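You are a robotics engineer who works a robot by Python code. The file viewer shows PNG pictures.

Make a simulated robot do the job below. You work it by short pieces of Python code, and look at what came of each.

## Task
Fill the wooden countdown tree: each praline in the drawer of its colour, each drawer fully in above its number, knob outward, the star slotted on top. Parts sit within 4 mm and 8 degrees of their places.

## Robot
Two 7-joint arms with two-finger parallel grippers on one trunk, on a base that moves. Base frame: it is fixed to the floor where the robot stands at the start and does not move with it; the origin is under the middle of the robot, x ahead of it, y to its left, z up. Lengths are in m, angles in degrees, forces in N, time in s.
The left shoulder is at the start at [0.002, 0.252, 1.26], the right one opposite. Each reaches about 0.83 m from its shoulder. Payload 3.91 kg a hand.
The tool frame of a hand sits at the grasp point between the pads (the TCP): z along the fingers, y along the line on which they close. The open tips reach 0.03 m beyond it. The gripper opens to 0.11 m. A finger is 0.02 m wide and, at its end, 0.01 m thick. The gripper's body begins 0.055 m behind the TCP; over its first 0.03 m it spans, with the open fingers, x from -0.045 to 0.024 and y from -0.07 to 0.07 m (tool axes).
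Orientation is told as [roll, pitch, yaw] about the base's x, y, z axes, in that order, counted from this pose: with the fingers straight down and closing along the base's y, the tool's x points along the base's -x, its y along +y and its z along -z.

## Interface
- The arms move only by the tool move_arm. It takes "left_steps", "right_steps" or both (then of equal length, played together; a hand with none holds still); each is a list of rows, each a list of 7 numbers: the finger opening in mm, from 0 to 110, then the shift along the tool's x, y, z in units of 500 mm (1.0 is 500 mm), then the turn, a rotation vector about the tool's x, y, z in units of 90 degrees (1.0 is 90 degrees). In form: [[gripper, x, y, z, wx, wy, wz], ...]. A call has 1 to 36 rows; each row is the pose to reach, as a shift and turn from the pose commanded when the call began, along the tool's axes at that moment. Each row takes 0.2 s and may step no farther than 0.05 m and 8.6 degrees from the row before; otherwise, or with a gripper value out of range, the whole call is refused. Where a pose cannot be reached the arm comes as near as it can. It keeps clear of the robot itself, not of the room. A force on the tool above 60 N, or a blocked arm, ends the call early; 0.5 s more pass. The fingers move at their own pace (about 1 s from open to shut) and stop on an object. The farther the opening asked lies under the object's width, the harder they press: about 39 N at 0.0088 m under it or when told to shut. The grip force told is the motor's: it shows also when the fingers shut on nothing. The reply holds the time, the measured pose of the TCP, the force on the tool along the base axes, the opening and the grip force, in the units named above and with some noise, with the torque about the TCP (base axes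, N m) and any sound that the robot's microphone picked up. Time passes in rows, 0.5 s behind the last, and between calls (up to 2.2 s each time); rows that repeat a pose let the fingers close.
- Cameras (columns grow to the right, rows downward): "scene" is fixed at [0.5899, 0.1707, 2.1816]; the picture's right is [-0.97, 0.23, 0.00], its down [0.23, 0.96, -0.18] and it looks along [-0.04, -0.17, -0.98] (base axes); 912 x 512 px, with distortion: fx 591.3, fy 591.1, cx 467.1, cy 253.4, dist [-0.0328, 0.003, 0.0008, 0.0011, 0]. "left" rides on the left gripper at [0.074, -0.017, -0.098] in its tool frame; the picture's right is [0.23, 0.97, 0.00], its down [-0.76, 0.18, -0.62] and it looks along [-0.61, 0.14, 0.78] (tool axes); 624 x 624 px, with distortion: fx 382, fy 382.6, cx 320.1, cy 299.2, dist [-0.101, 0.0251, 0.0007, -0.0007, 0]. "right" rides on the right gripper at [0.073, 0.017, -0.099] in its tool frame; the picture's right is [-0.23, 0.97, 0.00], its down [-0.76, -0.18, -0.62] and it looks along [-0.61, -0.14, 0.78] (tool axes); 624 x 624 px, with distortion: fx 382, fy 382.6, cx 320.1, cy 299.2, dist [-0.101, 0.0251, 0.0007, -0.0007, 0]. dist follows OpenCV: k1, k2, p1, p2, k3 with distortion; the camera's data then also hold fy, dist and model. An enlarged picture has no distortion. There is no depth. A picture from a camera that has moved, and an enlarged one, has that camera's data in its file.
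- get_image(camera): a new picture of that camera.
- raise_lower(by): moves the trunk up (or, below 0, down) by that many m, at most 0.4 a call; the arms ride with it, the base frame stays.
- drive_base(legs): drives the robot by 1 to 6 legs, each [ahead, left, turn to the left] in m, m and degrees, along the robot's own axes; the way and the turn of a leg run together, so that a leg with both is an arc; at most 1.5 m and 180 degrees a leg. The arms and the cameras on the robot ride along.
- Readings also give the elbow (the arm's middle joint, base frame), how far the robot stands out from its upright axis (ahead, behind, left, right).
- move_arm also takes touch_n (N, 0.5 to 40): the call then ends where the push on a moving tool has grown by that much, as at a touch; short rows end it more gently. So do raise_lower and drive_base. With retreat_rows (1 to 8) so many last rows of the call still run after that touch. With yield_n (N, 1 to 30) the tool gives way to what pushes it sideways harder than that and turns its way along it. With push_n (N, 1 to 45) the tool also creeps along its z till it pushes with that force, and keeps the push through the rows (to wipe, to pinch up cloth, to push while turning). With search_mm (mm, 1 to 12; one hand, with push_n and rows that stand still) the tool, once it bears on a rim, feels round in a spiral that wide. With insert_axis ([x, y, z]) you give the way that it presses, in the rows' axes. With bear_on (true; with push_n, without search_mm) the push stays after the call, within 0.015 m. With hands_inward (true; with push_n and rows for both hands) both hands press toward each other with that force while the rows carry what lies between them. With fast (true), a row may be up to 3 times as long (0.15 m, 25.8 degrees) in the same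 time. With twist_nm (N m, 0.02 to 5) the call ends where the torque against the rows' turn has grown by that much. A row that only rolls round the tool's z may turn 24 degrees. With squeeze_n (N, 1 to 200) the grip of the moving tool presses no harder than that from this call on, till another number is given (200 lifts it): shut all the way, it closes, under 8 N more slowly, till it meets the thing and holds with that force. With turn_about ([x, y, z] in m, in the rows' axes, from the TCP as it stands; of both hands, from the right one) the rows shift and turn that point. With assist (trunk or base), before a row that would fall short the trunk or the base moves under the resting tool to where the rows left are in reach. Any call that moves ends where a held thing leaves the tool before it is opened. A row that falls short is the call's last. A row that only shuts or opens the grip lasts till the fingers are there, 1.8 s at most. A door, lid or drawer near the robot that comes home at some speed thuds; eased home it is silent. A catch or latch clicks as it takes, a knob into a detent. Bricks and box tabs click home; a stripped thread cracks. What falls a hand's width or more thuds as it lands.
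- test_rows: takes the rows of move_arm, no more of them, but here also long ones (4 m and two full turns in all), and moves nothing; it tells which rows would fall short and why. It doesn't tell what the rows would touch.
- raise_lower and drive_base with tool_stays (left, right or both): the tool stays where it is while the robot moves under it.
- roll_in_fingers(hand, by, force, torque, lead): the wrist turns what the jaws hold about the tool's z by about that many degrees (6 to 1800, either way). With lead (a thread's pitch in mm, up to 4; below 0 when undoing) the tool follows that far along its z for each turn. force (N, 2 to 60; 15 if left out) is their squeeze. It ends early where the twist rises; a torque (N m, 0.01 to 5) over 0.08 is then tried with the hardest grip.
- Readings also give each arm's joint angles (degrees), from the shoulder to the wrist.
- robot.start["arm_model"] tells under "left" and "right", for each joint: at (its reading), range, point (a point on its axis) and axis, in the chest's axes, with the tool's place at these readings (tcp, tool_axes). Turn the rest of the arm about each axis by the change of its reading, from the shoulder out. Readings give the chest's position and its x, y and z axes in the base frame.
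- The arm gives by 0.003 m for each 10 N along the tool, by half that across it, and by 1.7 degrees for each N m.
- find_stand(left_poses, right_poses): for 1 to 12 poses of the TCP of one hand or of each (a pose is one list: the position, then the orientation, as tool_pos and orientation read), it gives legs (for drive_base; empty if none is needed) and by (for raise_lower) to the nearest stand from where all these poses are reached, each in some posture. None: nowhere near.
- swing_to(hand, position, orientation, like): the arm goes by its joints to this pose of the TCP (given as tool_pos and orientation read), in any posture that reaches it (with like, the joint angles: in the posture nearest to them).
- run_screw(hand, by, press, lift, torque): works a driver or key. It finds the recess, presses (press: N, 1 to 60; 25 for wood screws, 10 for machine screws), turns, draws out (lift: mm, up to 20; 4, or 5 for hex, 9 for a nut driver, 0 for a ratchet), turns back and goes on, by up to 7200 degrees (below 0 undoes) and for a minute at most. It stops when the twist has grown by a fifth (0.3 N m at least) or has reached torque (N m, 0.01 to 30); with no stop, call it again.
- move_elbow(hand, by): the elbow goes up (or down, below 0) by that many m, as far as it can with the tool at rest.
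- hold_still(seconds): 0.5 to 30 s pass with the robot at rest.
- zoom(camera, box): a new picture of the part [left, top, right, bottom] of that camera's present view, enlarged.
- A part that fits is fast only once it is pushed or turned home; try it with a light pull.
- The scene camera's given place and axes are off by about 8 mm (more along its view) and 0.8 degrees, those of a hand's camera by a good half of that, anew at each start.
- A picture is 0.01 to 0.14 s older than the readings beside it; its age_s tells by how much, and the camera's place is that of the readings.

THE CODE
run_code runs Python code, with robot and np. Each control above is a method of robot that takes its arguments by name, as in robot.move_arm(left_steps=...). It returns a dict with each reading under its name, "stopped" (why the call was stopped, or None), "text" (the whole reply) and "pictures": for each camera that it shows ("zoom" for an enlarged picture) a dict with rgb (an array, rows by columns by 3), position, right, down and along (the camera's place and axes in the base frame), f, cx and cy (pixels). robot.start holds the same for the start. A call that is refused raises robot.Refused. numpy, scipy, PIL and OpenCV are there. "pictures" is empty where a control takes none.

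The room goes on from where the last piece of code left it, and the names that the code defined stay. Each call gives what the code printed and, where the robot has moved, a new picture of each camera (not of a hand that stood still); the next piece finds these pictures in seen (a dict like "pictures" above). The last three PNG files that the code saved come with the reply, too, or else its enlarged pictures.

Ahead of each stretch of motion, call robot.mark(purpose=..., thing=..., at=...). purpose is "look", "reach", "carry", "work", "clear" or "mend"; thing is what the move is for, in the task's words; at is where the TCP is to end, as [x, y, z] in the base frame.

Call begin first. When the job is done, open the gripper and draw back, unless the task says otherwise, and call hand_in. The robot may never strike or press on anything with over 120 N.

Request:
begin()

```text
The code runs in /workdir/runs/start0.
time_s: 0.0
left_tool_pos: [0.48, 0.2969, 1.2821]
left_orientation: [0.0, 0.0, 0.0]
left_ft_force: [-1.1, 0.3, 0.1]
left_ft_torque: [0.0, 0.02, 0.01]
left_grip_width: 0.1101
left_grasp_force: 0.1
left_joint angles: [119.6, 43.8, -88.1, 81.6, -75.7, 109.5, -139.4]
left_elbow: [0.2434, 0.4583, 1.363]
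right_tool_pos: [0.272, -0.1248, 1.4903]
right_orientation: [-0.1, -0.1, 0.1]
right_ft_force: [0.0, 0.2, 0.2]
right_ft_torque: [-0.03, -0.01, -0.01]
right_grip_width: 0.1101
right_grasp_force: 0.1
right_joint angles: [156.3, 25.7, -93.2, 84.0, -35.7, 115.2, -110.3]
right_elbow: [0.1632, -0.3678, 1.5305]
trunk travel left (down, up): [-0.514, 0.0]
robot x, y, heading: [0.0018, 0.0026, 0.1]
stands out: [0.532, 0.28, 0.529, 0.438]
chest position: [-0.0175, -0.0008, 1.263]
chest axes: [[0.9929, 0.0, -0.1193], [0.0, 1.0, 0.0], [0.1193, 0.0, 0.9929]]
at 0 s; pictures: scene, right, left
```

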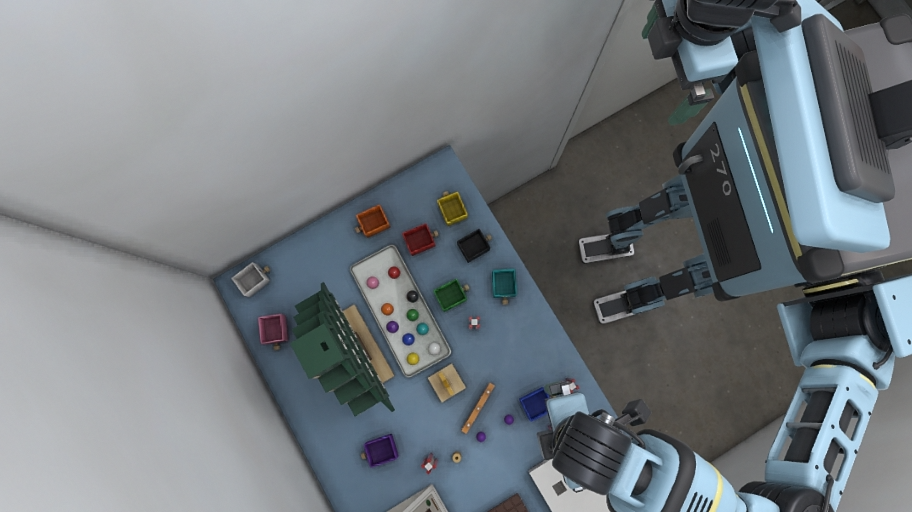

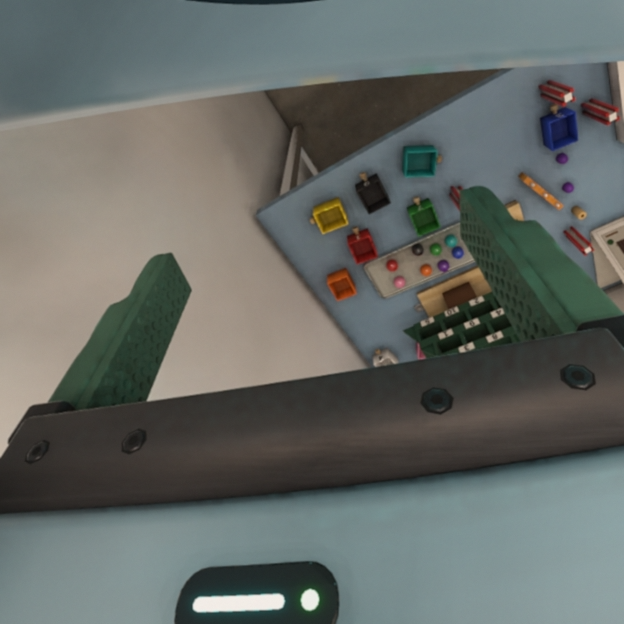

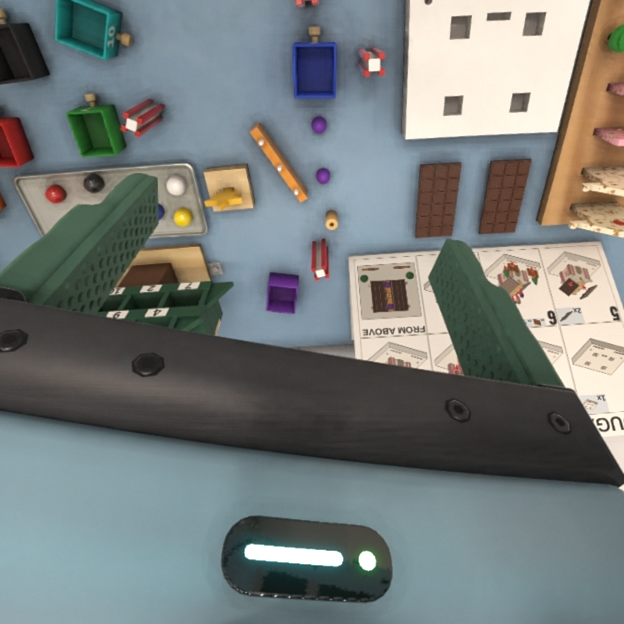

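```python
import numpy as np, cv2
from PIL import Image
print(robot.start.keys())
for k,v in robot.start.items():
    if k not in('pictures','text'): print(k,v)
for k,p in robot.start['pictures'].items():
    print(k,{a:(b if a!='rgb' else b.shape) for a,b in p.items()})
z=robot.zoom(camera='scene',box=[220,130,620,512])
print(z['text'])
print({a:(b if a!='rgb' else b.shape) for a,b in z['pictures']['zoom'].items()})
z=robot.zoom(camera='scene',box=[280,270,430,420])
z=robot.zoom(camera='scene',box=[400,180,550,330])
```

```text
dict_keys(['stopped', 'text', 'time_s', 'left_tool_pos', 'left_orientation', 'left_ft_force', 'left_ft_torque', 'left_grip_width', 'left_grasp_force', 'left_joint angles', 'left_elbow', 'right_tool_pos', 'right_orientation', 'right_ft_force', 'right_ft_torque', 'right_grip_width', 'right_grasp_force', 'right_joint angles', 'right_elbow', 'trunk travel left (down, up)', 'robot x, y, heading', 'stands out', 'chest position', 'chest axes', 'pictures', 'arm_model'])
stopped None
time_s 0.0
left_tool_pos [0.48, 0.2969, 1.2821]
left_orientation [0.0, 0.0, 0.0]
left_ft_force [-1.1, 0.3, 0.1]
left_ft_torque [0.0, 0.02, 0.01]
left_grip_width 0.1101
left_grasp_force 0.1
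left_joint angles [119.6, 43.8, -88.1, 81.6, -75.7, 109.5, -139.4]
left_elbow [0.2434, 0.4583, 1.363]
right_tool_pos [0.272, -0.1248, 1.4903]
right_orientation [-0.1, -0.1, 0.1]
right_ft_force [0.0, 0.2, 0.2]
right_ft_torque [-0.03, -0.01, -0.01]
right_grip_width 0.1101
right_grasp_force 0.1
right_joint angles [156.3, 25.7, -93.2, 84.0, -35.7, 115.2, -110.3]
right_elbow [0.1632, -0.3678, 1.5305]
trunk travel left (down, up) [-0.514, 0.0]
robot x, y, heading [0.0018, 0.0026, 0.1]
stands out [0.532, 0.28, 0.529, 0.438]
chest position [-0.0175, -0.0008, 1.263]
chest axes [[0.9929, 0.0, -0.1193], [0.0, 1.0, 0.0], [0.1193, 0.0, 0.9929]]
arm_model {'left': {'at': [119.55, 43.82, -88.13, 81.55, -75.74, 109.53, -139.45], 'range': [[-66.0, 170.0], [-23.0, 147.0], [-147.0, 147.0], [2.0, 144.0], [-164.0, 164.0], [-115.0, 115.0], [-172.0, 172.0]], 'point': [[0.02, 0.182, 0.0], [0.02, 0.252, 0.0], [0.0827, 0.3211, 0.0355], [0.2465, 0.4608, 0.1295], [0.3286, 0.4244, 0.1795], [0.4689, 0.2966, 0.2669], [0.4754, 0.2966, 0.2122]], 'axis': [[0.0, -1.0, 0.0], [-0.4932, 0.0, 0.8699], [-0.6277, -0.6923, -0.3559], [0.5126, -0.0236, -0.8583], [-0.6717, 0.6116, -0.418], [0.6446, 0.7606, 0.0772], [-0.1195, 0.0005, 0.9928]], 'slides': [False, False, False, False, False, False, False], 'tcp': [0.4916, 0.2965, 0.0782], 'tool_axes': [[-0.9928, -0.0013, -0.1195], [-0.0012, 1.0, -0.0007], [0.1195, -0.0005, -0.9928]]}, 'right': {'at': [156.35, 25.72, -93.15, 83.97, -35.67, 115.16, -110.32], 'range': [[-66.0, 170.0], [-23.0, 147.0], [-147.0, 147.0], [2.0, 144.0], [-164.0, 164.0], [-115.0, 115.0], [-172.0, 172.0]], 'point': [[0.02, -0.182, 0.0], [0.02, -0.252, 0.0], [0.0561, -0.2953, 0.0824], [0.147, -0.3694, 0.2859], [0.1827, -0.3017, 0.3545], [0.2372, -0.1244, 0.4505], [0.2438, -0.1244, 0.3959]], 'axis':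 [[0.0, -1.0, 0.0], [0.916, 0.0, -0.4012], [0.3615, -0.4339, 0.8253], [-0.905, 0.0495, 0.4224], [0.2609, 0.849, 0.4594], [-0.9311, 0.347, -0.1124], [0.1197, -0.0004, -0.9928]], 'slides': [False, False, False, False, False, False, False], 'tcp': [0.26, -0.1244, 0.2618], 'tool_axes': [[-0.9928, -0.0004, -0.1197], [-0.0003, 1.0, -0.0004], [0.1197, -0.0004, -0.9928]]}}
scene {'position': array([0.5899, 0.1707, 2.1816]), 'right': array([-0.9726,  0.2324,  0.    ]), 'down': array([ 0.2288,  0.9574, -0.1762]), 'along': array([-0.041 , -0.1714, -0.9844]), 'f': 591.3, 'cx': 467.1, 'cy': 253.4, 'fy': 591.1, 'dist': array([-0.0328,  0.003 ,  0.0008,  0.0011,  0.    ]), 'model': 'radial', 'age_s': 0.098, 'rgb': (512, 912, 3)}
right {'position': array([ 0.1978, -0.1073,  1.5915]), 'right': array([ 2.272e-01,  9.738e-01, -8.000e-04]), 'down': array([ 0.762 , -0.1773,  0.6229]), 'along': array([ 0.6064, -0.1422, -0.7824]), 'f': 382.0, 'cx': 320.1, 'cy': 299.2, 'fy': 382.6, 'dist': array([-0.101 ,  0.0251,  0.0007, -0.0007,  0.    ]), 'model': 'radial', 'age_s': 0.027, 'rgb': (624, 624, 3)}
left {'position': array([0.4066, 0.2798, 1.3782]), 'right': array([-2.296e-01,  9.732e-01, -3.000e-04]), 'down': array([0.7607, 0.1796, 0.6239]), 'along': array([ 0.6073,  0.1431, -0.7815]), 'f': 382.0, 'cx': 320.1, 'cy': 299.2, 'fy': 382.6, 'dist': array([-0.101 ,  0.0251,  0.0007, -0.0007,  0.    ]), 'model': 'radial', 'age_s': 0.039, 'rgb': (624, 624, 3)}
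1.33 times; it has an f, cx and cy of its own
{'position': array([0.5899, 0.1707, 2.1816]), 'right': array([-0.9726,  0.2324,  0.    ]), 'down': array([ 0.2288,  0.9574, -0.1762]), 'along': array([-0.041 , -0.1714, -0.9844]), 'f': 786.4, 'cx': 520.1, 'cy': 165.7, 'age_s': 0.098, 'rgb': (514, 912, 3)}
at 0 s; pictures: 002_zoom.png, 003_zoom.png, 004_zoom.png
```

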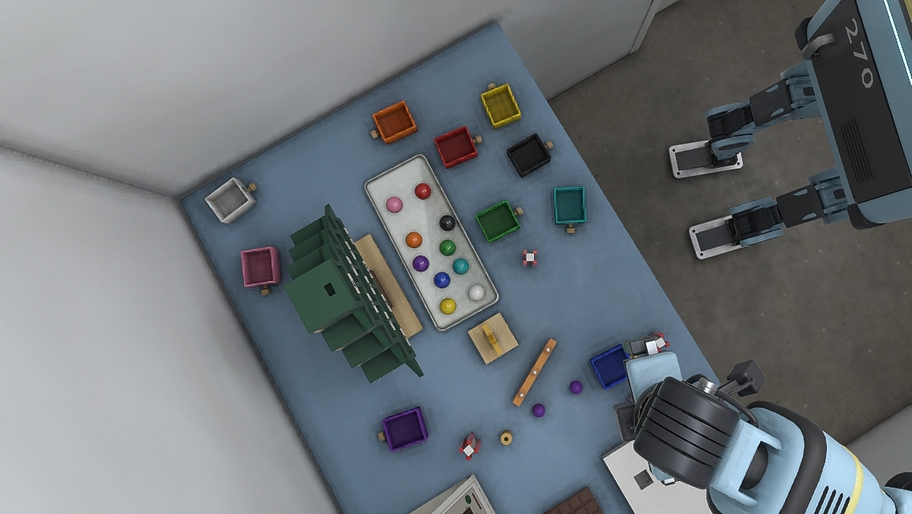

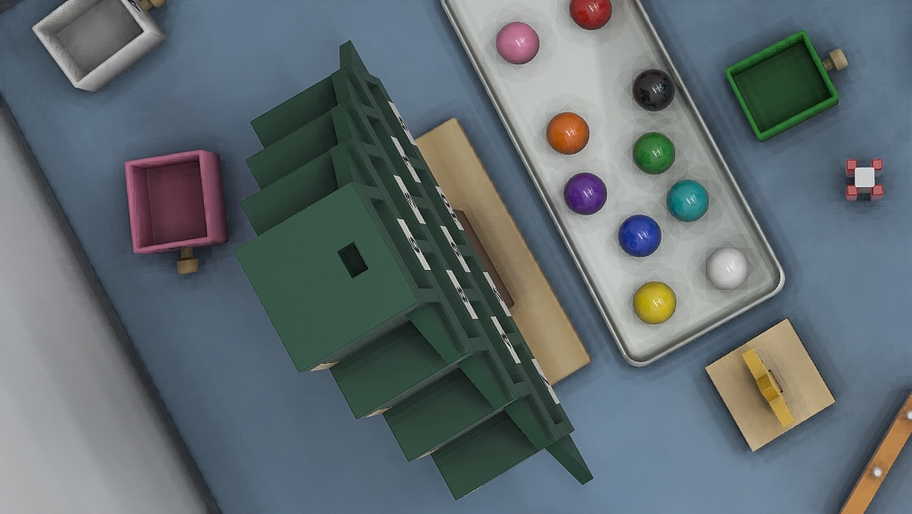

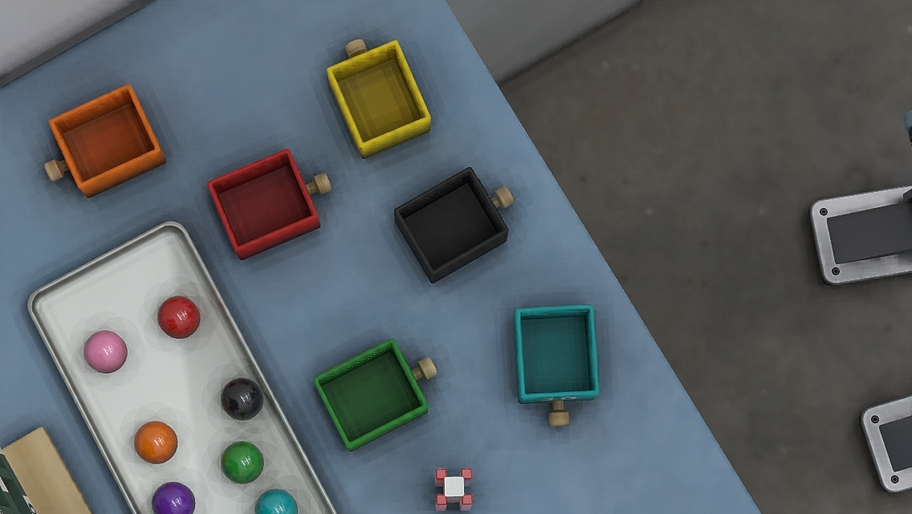

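```python
z=robot.zoom(camera='right',box=[300,130,540,370])
z=robot.zoom(camera='left',box=[0,0,260,260])
z=robot.zoom(camera='left',box=[80,220,300,400])
```

```text
at 0 s; pictures: 005_zoom.png, 006_zoom.png, 007_zoom.png
```

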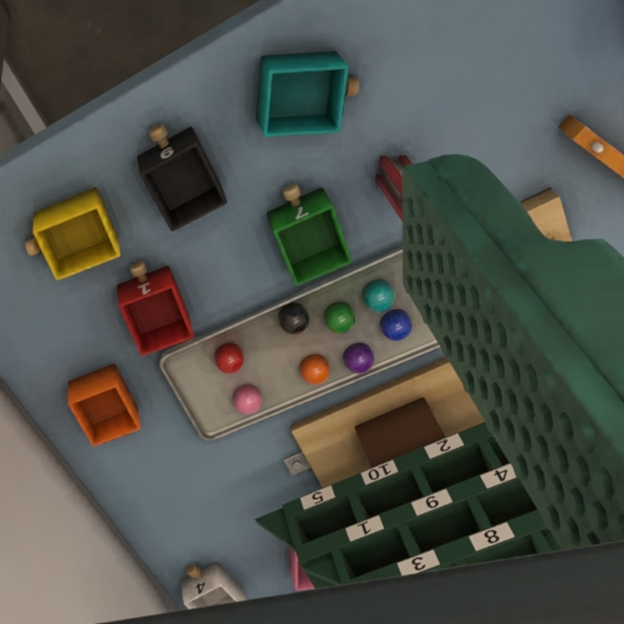

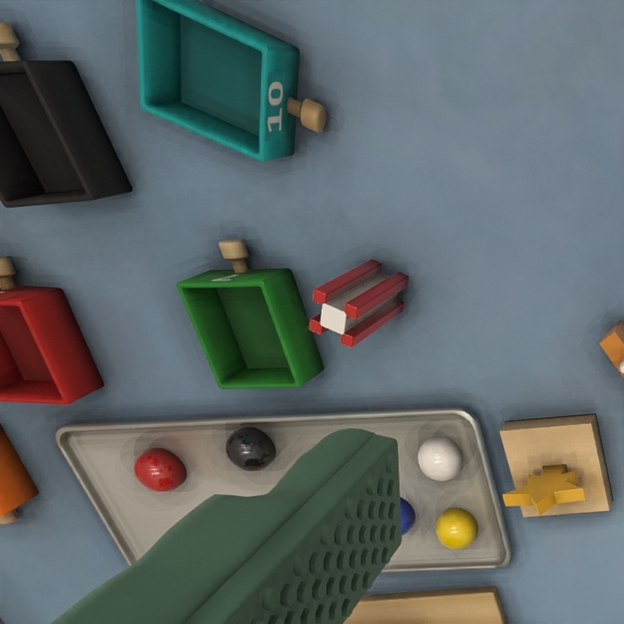

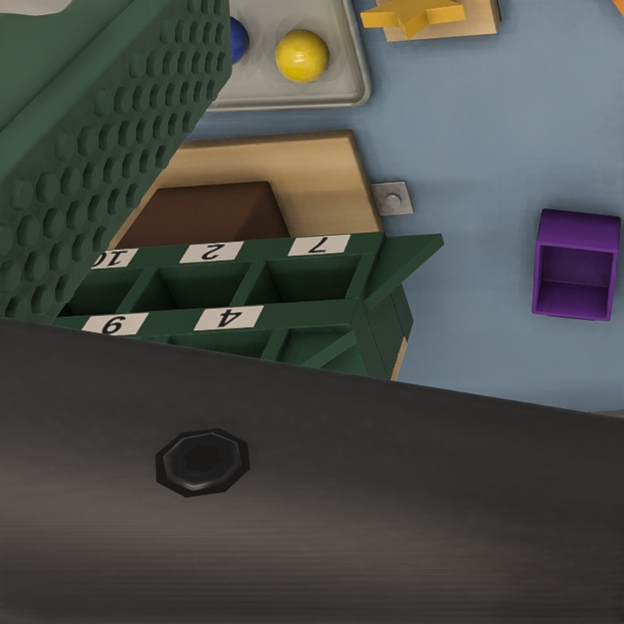

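```python
from scipy.spatial.transform import Rotation as Rot
from scipy.optimize import least_squares
def camK(p):
    K=np.array([[p['f'],0,p['cx']],[0,p.get('fy',p['f']),p['cy']],[0,0,1.]])
    d=np.array(p.get('dist',np.zeros(5)),float)
    R=np.array([p['right'],p['down'],p['along']],float)
    u,s,vt=np.linalg.svd(R); R=u@vt
    return K,d,R,np.array(p['position'],float)
def proj(p,X):
    K,d,R,c=camK(p); X=np.atleast_2d(np.array(X,float))
    Y=(X-c)@R.T
    x=Y[:,0]/Y[:,2]; y=Y[:,1]/Y[:,2]; r2=x*x+y*y
    k=1+d[0]*r2+d[1]*r2*r2+d[4]*r2**3
    xd=x*k+2*d[2]*x*y+d[3]*(r2+2*x*x); yd=y*k+d[2]*(r2+2*y*y)+2*d[3]*x*y
    return np.stack([K[0,0]*xd+K[0,2],K[1,1]*yd+K[1,2]],1)
def ray(p,uv):
    K,d,R,c=camK(p)
    n=cv2.undistortPointsIter(np.array(uv,float).reshape(-1,1,2),K,d,None,None,(cv2.TERM_CRITERIA_COUNT|cv2.TERM_CRITERIA_EPS,50,1e-9)).reshape(-1,2)
    v=np.c_[n,np.ones(len(n))]@R
    v/=np.linalg.norm(v,axis=1)[:,None]
    return c,(v[0] if np.ndim(uv)==1 else v)
def onz(p,uv,z):
    c,v=ray(p,uv); v=np.atleast_2d(v)
    t=(z-c[2])/v[:,2]; X=c+v*t[:,None]
    return X[0] if np.ndim(uv)==1 else X
def tri(obs):
    A=np.zeros((3,3));b=np.zeros(3);L=[]
    for p,uv in obs:
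        c,v=ray(p,uv); M=np.eye(3)-np.outer(v,v); A+=M;b+=M@c;L.append((c,M))
    X=np.linalg.solve(A,b)
    return X,[round(float(np.linalg.norm(M@(X-c))*1000),1) for c,M in L]
def save(img,name):
    Image.fromarray(np.ascontiguousarray(img)).save(name)
np.set_printoptions(precision=4,suppress=True,linewidth=160)
S0=robot.start['pictures']
def Z(cam,box): return robot.zoom(camera=cam,box=[int(b) for b in box])['pictures']['zoom']
zs1=Z('scene',[340,230,480,380]); zr1=Z('right',[300,130,540,370]); zl1=Z('left',[0,0,260,260])
```

```text
at 0 s; pictures: 008_zoom.png, 009_zoom.png, 010_zoom.png
```

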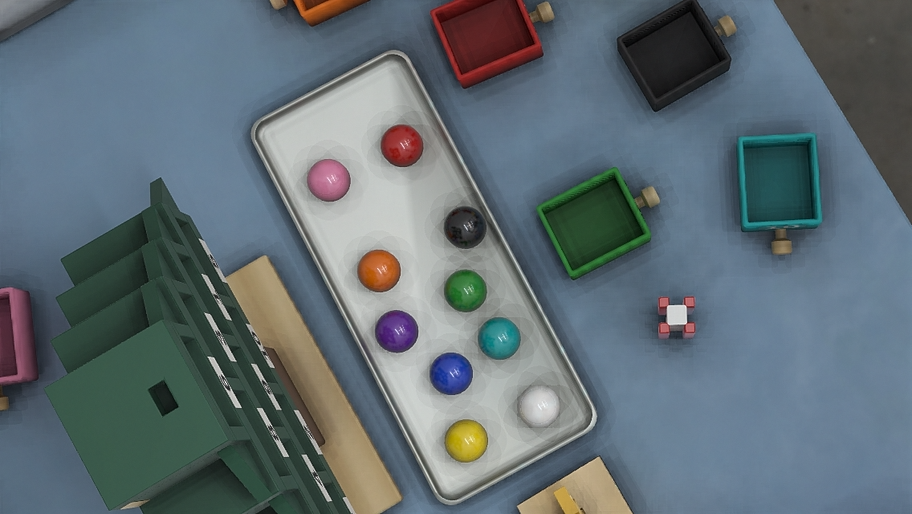

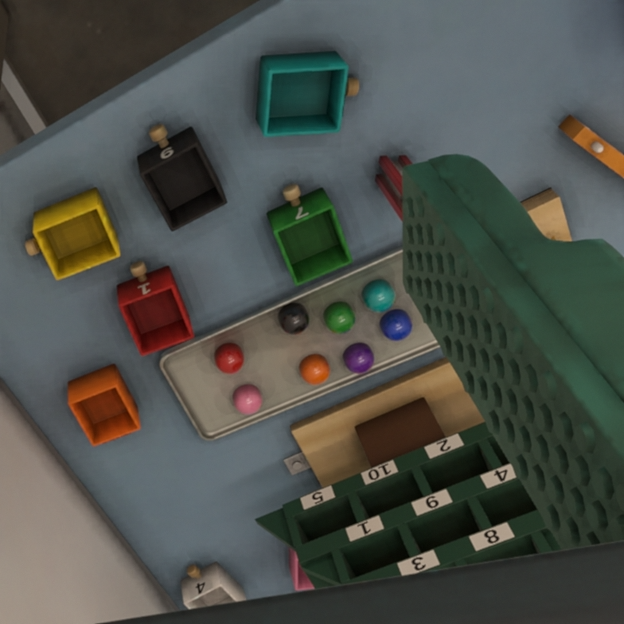

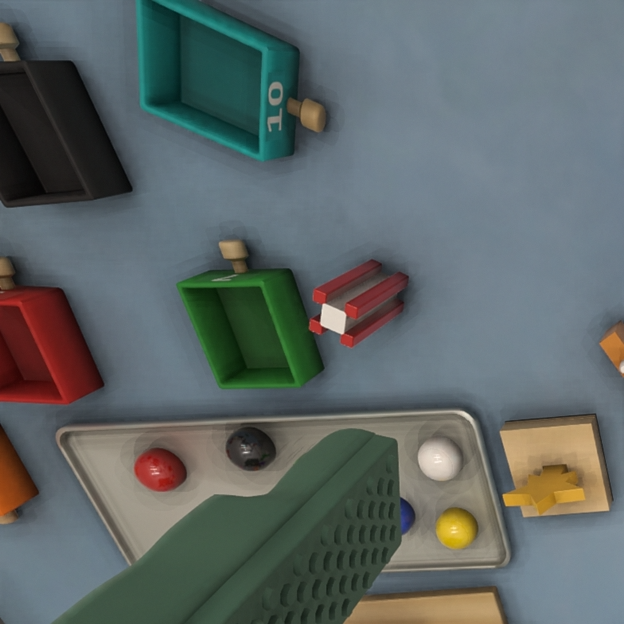

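```python
balls_s=dict(red=(402,145),pink=(329,180),black=(465,227),orange=(379,270),green=(465.5,290.5),purple=(397,331),teal=(499,338),blue=(451,373),white=(539,406),yellow=(466,440.5))
balls_r=dict(red=(229,357),pink=(247,399),black=(293,318),orange=(314,369),green=(339,317),purple=(358.5,357.5),teal=(378,295),blue=(396,324))
balls_l=dict(red=(160,469),black=(251,449),white=(440,458),yellow=(456,528))
for k in balls_s:
    o=[(zs1,balls_s[k])]
    if k in balls_r:o.append((zr1,balls_r[k]))
    if k in balls_l:o.append((zl1,balls_l[k]))
    print(k,*tri(o))
for k in ('red','black'): print(k,*tri([(zr1,balls_r[k]),(zl1,balls_l[k])]))
print(zs1['f'])
```

```text
red [ 0.7062 -0.056   0.8569] [0.3, 0.7, 0.4]
pink [ 0.7578 -0.0446  0.858 ] [0.6, 0.6]
black [0.6775 0.0057 0.8568] [1.5, 1.3, 0.2]
orange [0.7385 0.0206 0.856 ] [0.9, 0.9]
green [0.6866 0.0464 0.8554] [1.4, 1.4]
purple [0.7356 0.0621 0.8548] [1.1, 1.1]
teal [0.6722 0.0815 0.8541] [1.6, 1.6]
blue [0.7074 0.0967 0.8533] [1.1, 1.1]
white [0.6541 0.1298 0.8618] [2.5, 2.5]
yellow [0.705  0.1398 0.8583] [2.8, 2.8]
red [ 0.7068 -0.0563  0.8562] [0.5, 0.5]
black [0.6784 0.0047 0.8556] [0.3, 0.3]
2018.9
at 0 s; pictures: none, as the robot has not moved
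```

```python
def topview(pics,z,x0,x1,y0,y1,res=0.001,grid=0.05):
    # picture: up = +x, left = +y
    xs=np.arange(x1,x0,-res); ys=np.arange(y1,y0,-res)
    Y,X=np.meshgrid(ys,xs)
    P=np.stack([X.ravel(),Y.ravel(),np.full(X.size,z)],1)
    out=np.zeros(X.shape+(3,),np.uint8)
    for p in pics:
        uv=proj(p,P).astype(np.float32).reshape(X.shape+(2,))
        im=cv2.remap(p['rgb'],uv[...,0],uv[...,1],cv2.INTER_LINEAR)
        h,w=p['rgb'].shape[:2]
        m=(uv[...,0]>=0)&(uv[...,0]<w-1)&(uv[...,1]>=0)&(uv[...,1]<h-1)
        out[m]=im[m]
    if grid:
        for x in np.arange(np.ceil(x0/grid)*grid,x1,grid):
            r=int(round((x1-x)/res)); 
            cv2.line(out,(0,r),(8,r),(255,255,0),1); cv2.putText(out,'%.2f'%x,(10,r+4),0,0.4,(255,255,0),1)
        for y in np.arange(np.ceil(y0/grid)*grid,y1,grid):
            c=int(round((y1-y)/res)); cv2.line(out,(c,0),(c,8),(255,255,0),1); cv2.putText(out,'%.2f'%y,(c-14,20),0,0.4,(255,255,0),1)
        for x in np.arange(np.ceil(x0/grid)*grid,x1,grid):
            for y in np.arange(np.ceil(y0/grid)*grid,y1,grid):
                cv2.circle(out,(int(round((y1-y)/res)),int(round((x1-x)/res))),1,(255,255,0),-1)
    return out
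tiles=[S0['scene']]
for x in (190,330,470):
    for y in (130,205,280,355,430):
        tiles.append(Z('scene',[x,y,x+150,y+82]))
save(topview(tiles,0.87,0.35,1.15,-0.35,0.6,0.0008),'top.png')
```

```text
at 0 s; pictures: top.png
```

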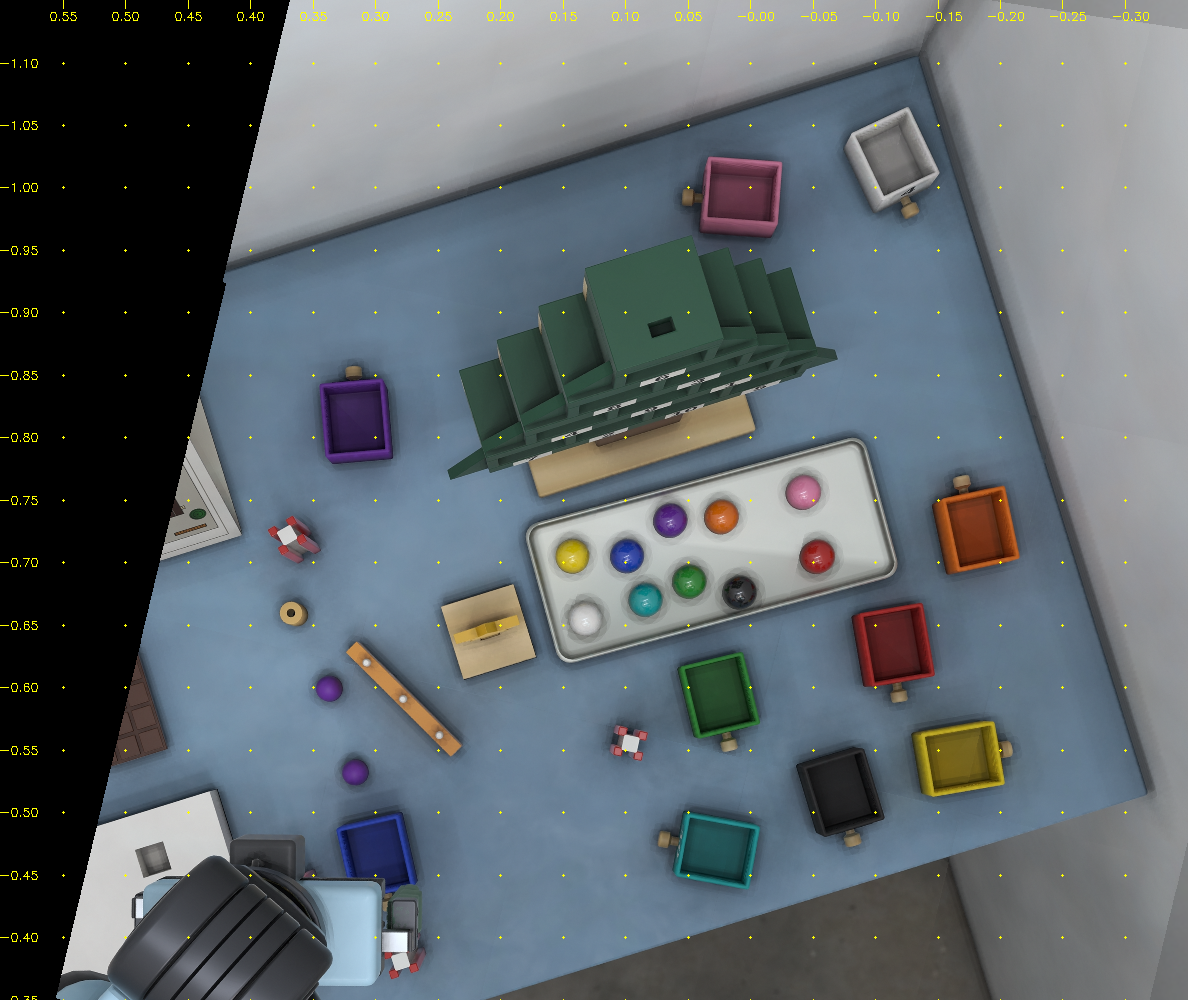

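```python
zs2=Z('scene',[270,275,420,420]); zr2=Z('right',[390,265,520,370]); zl2=Z('left',[100,230,250,370])
```

```text
at 0 s; pictures: 026_zoom.png, 027_zoom.png, 028_zoom.png
```

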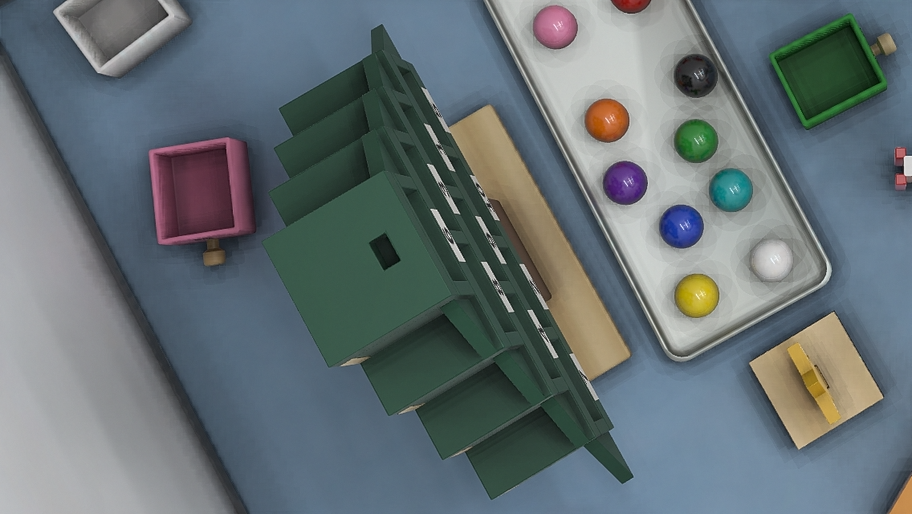

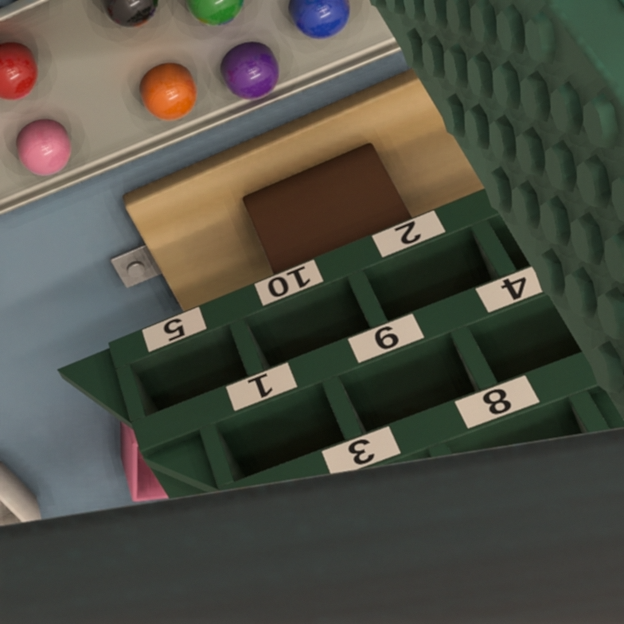

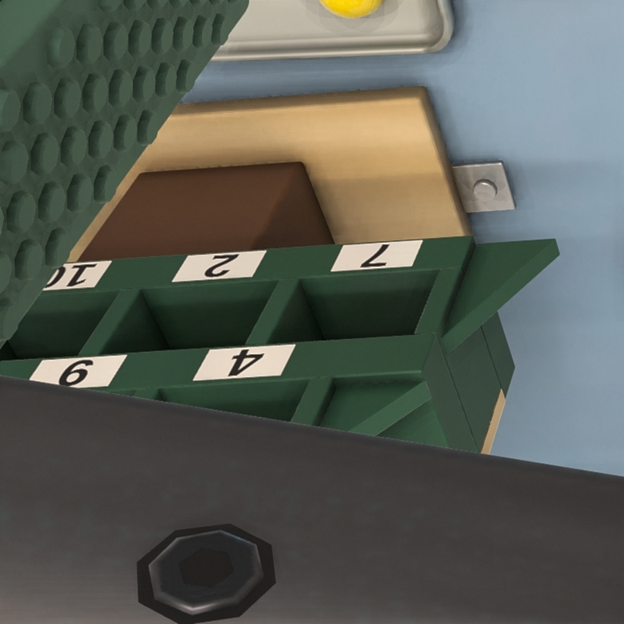

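```python
a=Z('left',[265,15,365,115]); b=Z('left',[175,150,275,250]); c=Z('right',[520,75,624,179]);d=Z('right',[345,165,405,225])
save(np.hstack([a['rgb'],b['rgb']])[::-1,::-1],'a.png')
save(np.hstack([c['rgb'],d['rgb']])[::-1,::-1],'b.png')
e=Z('scene',[220,255,320,355]); save(e['rgb'],'c.png')
```

```text
at 0 s; pictures: a.png, b.png, c.png
```

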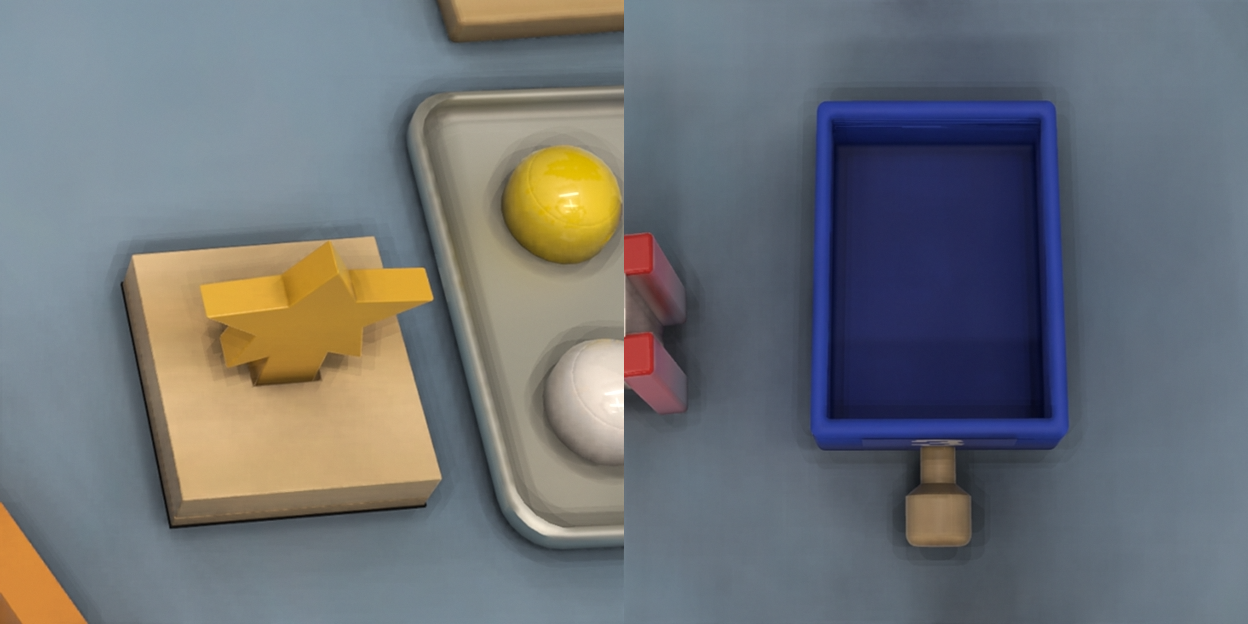

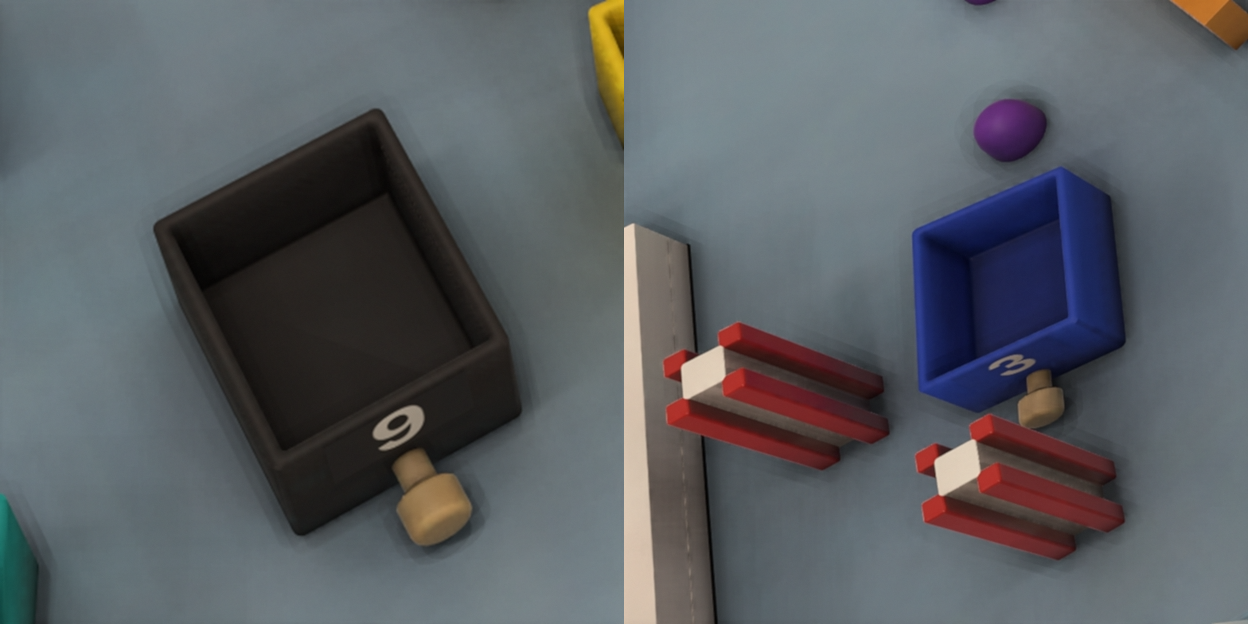

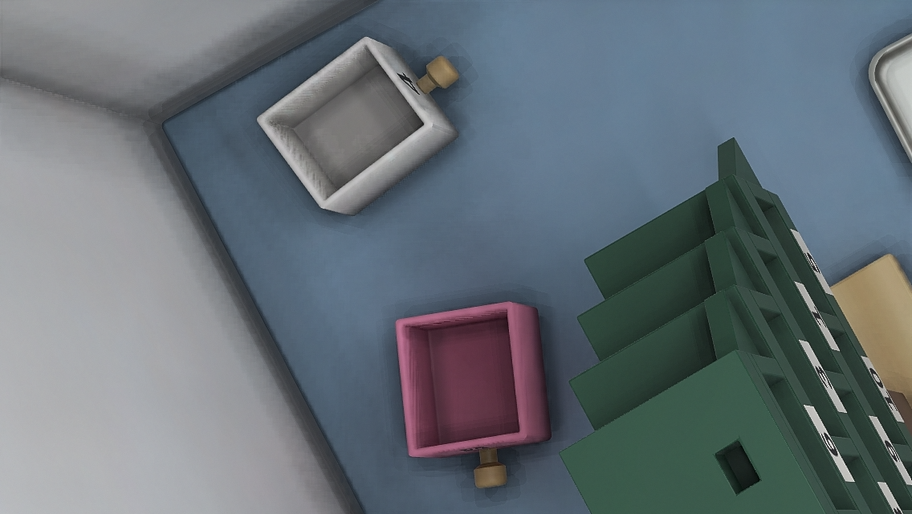

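```python
def corr(p,d):
    # d: 3 shift (camera axes, m), 3 rotvec (camera axes, rad)
    K,dd,R,c=camK(p); q=dict(p)
    R2=Rot.from_rotvec(d[3:6]).as_matrix().T@R
    q['position']=c+R.T@np.array(d[:3]); q['right'],q['down'],q['along']=R2
    return q
# label (row, col offset in pitches, + = robot's left)
LAB={5:(0,-1.5),10:(0,-.5),2:(0,.5),7:(0,1.5),1:(1,-1),9:(1,0),4:(1,1),3:(2,-.5),8:(2,.5),6:(3,0)}
# corner order (side, vertical): (-,-),(+,-),(+,+),(-,+)
cs=[(-1,-1),(1,-1),(1,1),(-1,1)]
obsR={5:[(143,329),(199,308),(207,329),(149,351)],10:[(255,283),(314,261),(323,281),(263,305)],2:[(373,236),(435,211),(445,232),(382,256)],
1:[(227,386),(288,363),(297,386),(235,410)],9:[(348,338),(412,314),(423,337),(358,362)],4:[(476,287),None,None,(488,311)],3:[(322,451),(388,426),(399,451),(332,475)],8:[(455,402),(525,375),(539,401),(468,428)]}
obsL={7:[(343,245),(423,240),(413,267),(331,271)],2:[(189,255),(266,251),(253,278),(173,282)],4:[(210,350),(296,345),(281,376),(193,380)],9:[(45,360),(127,355),(109,385),None]}
obsS={6:[(441,209),(467,259),(458,263),(431,212)],8:[(490,261),(514,308),(506,313),(481,265)],3:[(437,164),(461,211),(453,215),(428,167)]}
def T2W(t,q):
    q=np.atleast_2d(q); c,s=np.cos(t[2]),np.sin(t[2])
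    return np.c_[t[0]+c*q[:,0]-s*q[:,1],t[1]+s*q[:,0]+c*q[:,1],q[:,2]]
def res(x):
    t=x[:3]; P,H,z0,w,h=x[3:8]; cS,cR,cL=x[8:14],x[14:20],x[20:26]
    r=[]
    for pic,cc,ob in((zs2,cS,obsS),(zr2,cR,obsR),(zl2,cL,obsL)):
        p=corr(pic,cc)
        for n,uvs in ob.items():
            for (a,b),uv in zip(cs,uvs):
                if uv is None: continue
                r+=list((proj(p,T2W(t,[0,LAB[n][1]*P+a*w/2,z0+LAB[n][0]*H+b*h/2]))[0]-uv)/1.5)
    for k in balls_s:
        o=[(corr(zs1,cS),balls_s[k])]
        if k in balls_r:o.append((corr(zr1,cR),balls_r[k]))
        if k in balls_l:o.append((corr(zl1,cL),balls_l[k]))
        X,_=tri(o); X[2]=x[26]
        for p,uv in o: r+=list((proj(p,X)[0]-uv)/1.0)
    r+=list(cS[:3]/0.006)+list(cS[3:]/0.009)+list(cR[:3]/0.003)+list(cR[3:]/0.005)+list(cL[:3]/0.003)+list(cL[3:]/0.005)
    return np.array(r)
x0=np.r_[0.81,0.08,0.29,0.07,0.065,0.93,0.03,0.018,np.zeros(18),0.856]
f=least_squares(res,x0,x_scale=0.01); print(f.x[:8],np.degrees(f.x[2]),f.x[8:].round(4),np.sqrt(np.mean(f.fun**2)))
tree=f.x[:3].copy(); cS0=f.x[8:14].copy();cR0=f.x[14:20].copy();cL0=f.x[20:26].copy()
def W2T(t,X):
    X=np.atleast_2d(X);c,s=np.cos(t[2]),np.sin(t[2]);dx=X[:,0]-t[0];dy=X[:,1]-t[1]
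    return np.c_[c*dx+s*dy,-s*dx+c*dy,X[:,2]]
def onface(p,uv,t=None,d=0):
    t=tree if t is None else t
    c,v=ray(p,uv);v=np.atleast_2d(v);n=np.array([np.cos(t[2]),np.sin(t[2]),0])
    s=((np.array([t[0],t[1],0])-c)@n+d)/(v@n); return W2T(t,c+v*s[:,None])
print('pocket 10',onface(corr(zr2,cR0),[(246,320),(346,279),(369,329),(267,370)]))
print('pocket 9',onface(corr(zr2,cR0),[(339,376),(450,333),(477,390),(364,434)]))
print('pocket 2',onface(corr(zl2,cL0),[(141,290),(278,281),(246,344),(100,354)]))
print('pocket 7',onface(corr(zl2,cL0),[(300,279),(439,269),(415,334),(270,343)]))
print('top front',onface(corr(zs2,cS0),[(386,171),(454,295)]))
print('bottom corners',onface(corr(zl2,cL0),[(473,237),(557,239)]))
```

```text
[0.8063 0.0851 0.3087 0.0601 0.0581 0.9267 0.0302 0.0161] 17.686133526749416 [-0.0038 -0.0099  0.0066 -0.006  -0.0031 -0.0094 -0.0014  0.0005  0.0003  0.002  -0.0021  0.0024  0.0043  0.0011 -0.0006 -0.001   0.0004 -0.0002  0.8458] 0.6648602048300064
pocket 10 [[ 0.     -0.0558  0.94  ]
 [-0.     -0.005   0.9395]
 [-0.     -0.005   0.9759]
 [ 0.     -0.0549  0.9766]]
pocket 9 [[-0.     -0.0257  0.9968]
 [-0.      0.0261  0.9965]
 [ 0.      0.0252  1.0335]
 [ 0.     -0.0256  1.0346]]
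pocket 2 [[ 0.      0.0045  0.9389]
 [ 0.      0.0562  0.9386]
 [-0.      0.0567  0.9747]
 [ 0.      0.0045  0.9754]]
pocket 7 [[ 0.      0.0644  0.9382]
 [-0.      0.1162  0.9373]
 [-0.      0.1169  0.9748]
 [ 0.      0.0654  0.9749]]
top front [[-0.     -0.0339  1.1683]
 [-0.      0.0345  1.1676]]
bottom corners [[-0.      0.1246  0.9182]
 [-0.      0.1575  0.923 ]]
at 0 s; pictures: none, as the robot has not moved
```

```python
zs3=Z('scene',[420,0,912,340]); zs4=Z('scene',[520,330,912,512]); zs5=Z('scene',[430,100,620,240])
```

```text
at 0 s; pictures: 034_zoom.png, 035_zoom.png, 036_zoom.png
```

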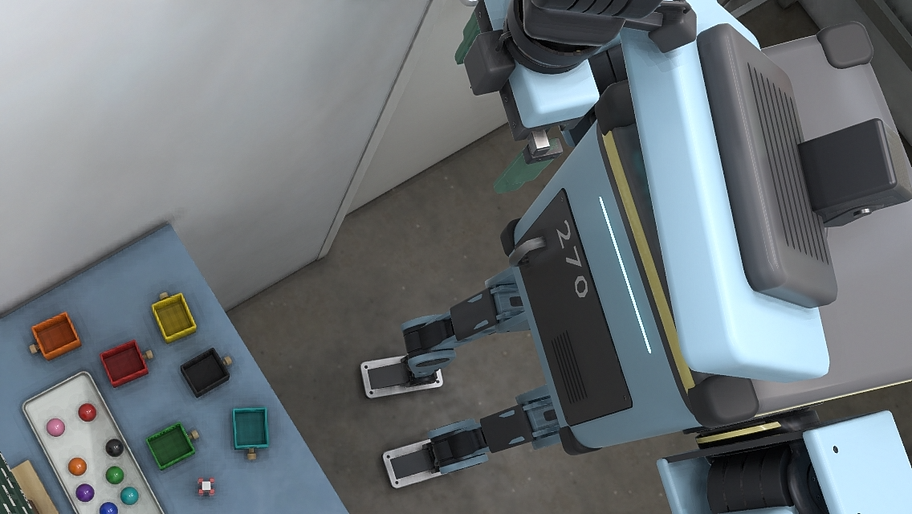

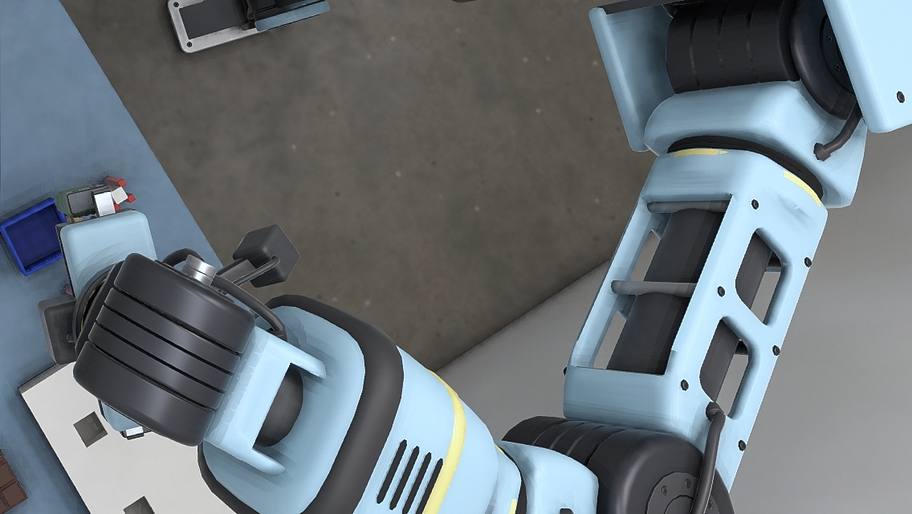

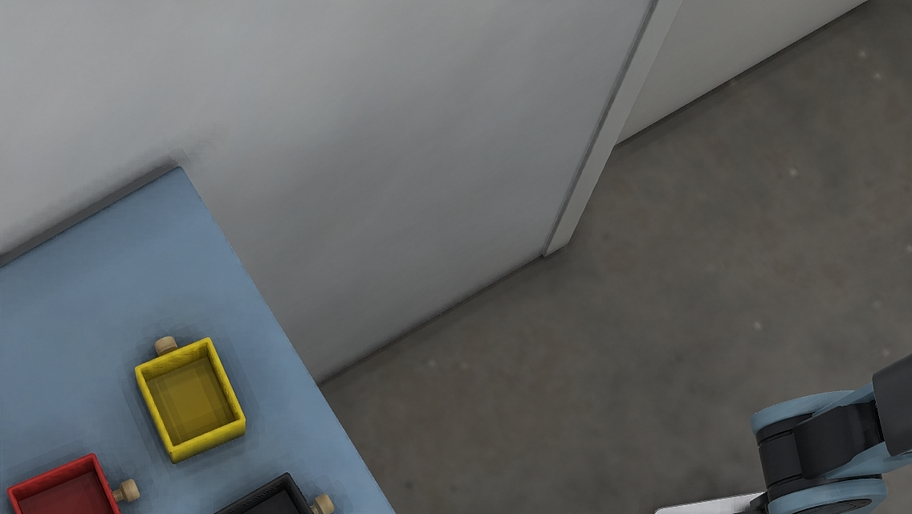

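```python
sc=S0['scene']
def yawof(a,b): return np.degrees(np.arctan2(*(b-a)[[1,0]]))
ZT=0.84
A=onz(sc,(449,146),ZT);B=onz(sc,(212,278),ZT);C=onz(sc,(612,413),ZT);D=onz(sc,(330,510),ZT)
print(A,B,C,D,yawof(A,B),yawof(A,C),yawof(B,D))
TH=np.radians(17.0)
def UV(X):
    X=np.atleast_2d(X);c,s=np.cos(TH),np.sin(TH)
    return np.c_[c*X[:,0]+s*X[:,1],-s*X[:,0]+c*X[:,1],X[:,2]].squeeze()
def XY(Q):
    Q=np.atleast_2d(Q);c,s=np.cos(TH),np.sin(TH)
    return np.c_[c*Q[:,0]-s*Q[:,1],s*Q[:,0]+c*Q[:,1],Q[:,2]].squeeze()
print('table',UV(np.array([A,B,C,D])))
print('wall floor',UV(onz(zs5,[(320,382),(543,255),(569,245),(617,146),(865,2)],0)))
print('left wall floor',UV(onz(zs4,[(437,371),(609,261)],0)))
for z in (1.0,1.2,1.4,1.5,1.6): print(z,'corner',UV(onz(sc,[(100,244),(0,214)],z)).round(3).tolist())
print('feet',onz(zs3,[(361,364),(366,397),(383,453),(394,488)],0.02))
for z in (0.8,0.9,1.0,1.1,1.2):print(z,'belly',onz(zs3,[(510,260),(567,428),(566,190),(632,410),(603,130),(690,390)],z).round(3).tolist())
for nm,xy in dict(pink=(.992,.007),white=(1.022,-.113),purple=(.813,.315),orange=(.727,-.18),red=(.633,-.114),yellow=(.543,-.167),black=(.517,-.072),green=(.594,.025),teal=(.47,.026),blue=(.468,.30),star=(.645,.21),tree=(.806,.085)).items(): print(nm,UV([*xy,0]))
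```

```text
[ 0.5156 -0.3263  0.84  ] [ 1.1193 -0.1437  0.84  ] [0.3065 0.3592 0.84  ] [0.9522 0.4145 0.84  ] 16.820882340359994 106.96299135906222 106.67246530543028
table [[ 0.3977 -0.4628  0.84  ]
 [ 1.0284 -0.4647  0.84  ]
 [ 0.3981  0.2539  0.84  ]
 [ 1.0317  0.118   0.84  ]]
wall floor [[ 0.2507 -0.4705  0.    ]
 [-0.0226 -0.47    0.    ]
 [-0.052  -0.4655  0.    ]
 [-0.1542 -0.5328  0.    ]
 [-0.4714 -0.5357  0.    ]]
left wall floor [[ 0.0524  0.7412  0.    ]
 [-0.2748  0.7419  0.    ]]
1.0 corner [[1.151, -0.593, 1.0], [1.311, -0.763, 1.0]]
1.2 corner [[1.06, -0.494, 1.2], [1.193, -0.635, 1.2]]
1.4 corner [[0.969, -0.396, 1.4], [1.075, -0.508, 1.4]]
1.5 corner [[0.924, -0.346, 1.5], [1.016, -0.444, 1.5]]
1.6 corner [[0.878, -0.297, 1.6], [0.957, -0.38, 1.6]]
feet [[ 0.0817 -0.1581  0.02  ]
 [ 0.0918 -0.0738  0.02  ]
 [ 0.0882  0.0716  0.02  ]
 [ 0.0851  0.161   0.02  ]]
0.8 belly [[-0.02, -0.151, 0.8], [-0.026, 0.137, 0.8], [-0.147, -0.246, 0.8], [-0.136, 0.133, 0.8], [-0.241, -0.334, 0.8], [-0.237, 0.124, 0.8]]
0.9 belly [[0.024, -0.128, 0.9], [0.018, 0.139, 0.9], [-0.094, -0.216, 0.9], [-0.084, 0.136, 0.9], [-0.181, -0.298, 0.9], [-0.177, 0.128, 0.9]]
1.0 belly [[0.068, -0.105, 1.0], [0.063, 0.142, 1.0], [-0.04, -0.186, 1.0], [-0.031, 0.139, 1.0], [-0.121, -0.261, 1.0], [-0.117, 0.131, 1.0]]
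1.1 belly [[0.112, -0.081, 1.1], [0.107, 0.144, 1.1], [0.013, -0.156, 1.1], [0.021, 0.142, 1.1], [-0.06, -0.225, 1.1], [-0.057, 0.134, 1.1]]
1.2 belly [[0.157, -0.058, 1.2], [0.152, 0.147, 1.2], [0.066, -0.126, 1.2], [0.074, 0.144, 1.2], [-0.0, -0.188, 1.2], [0.002, 0.138, 1.2]]
pink [ 0.9507 -0.2833  0.    ]
white [ 0.9443 -0.4069  0.    ]
purple [0.8696 0.0635 0.    ]
orange [ 0.6426 -0.3847  0.    ]
red [ 0.572  -0.2941  0.    ]
yellow [ 0.4704 -0.3185  0.    ]
black [ 0.4734 -0.22    0.    ]
green [ 0.5754 -0.1498  0.    ]
teal [ 0.4571 -0.1126  0.    ]
blue [0.5353 0.1501 0.    ]
star [0.6782 0.0122 0.    ]
tree [ 0.7956 -0.1544  0.    ]
at 0 s; pictures: none, as the robot has not moved
```

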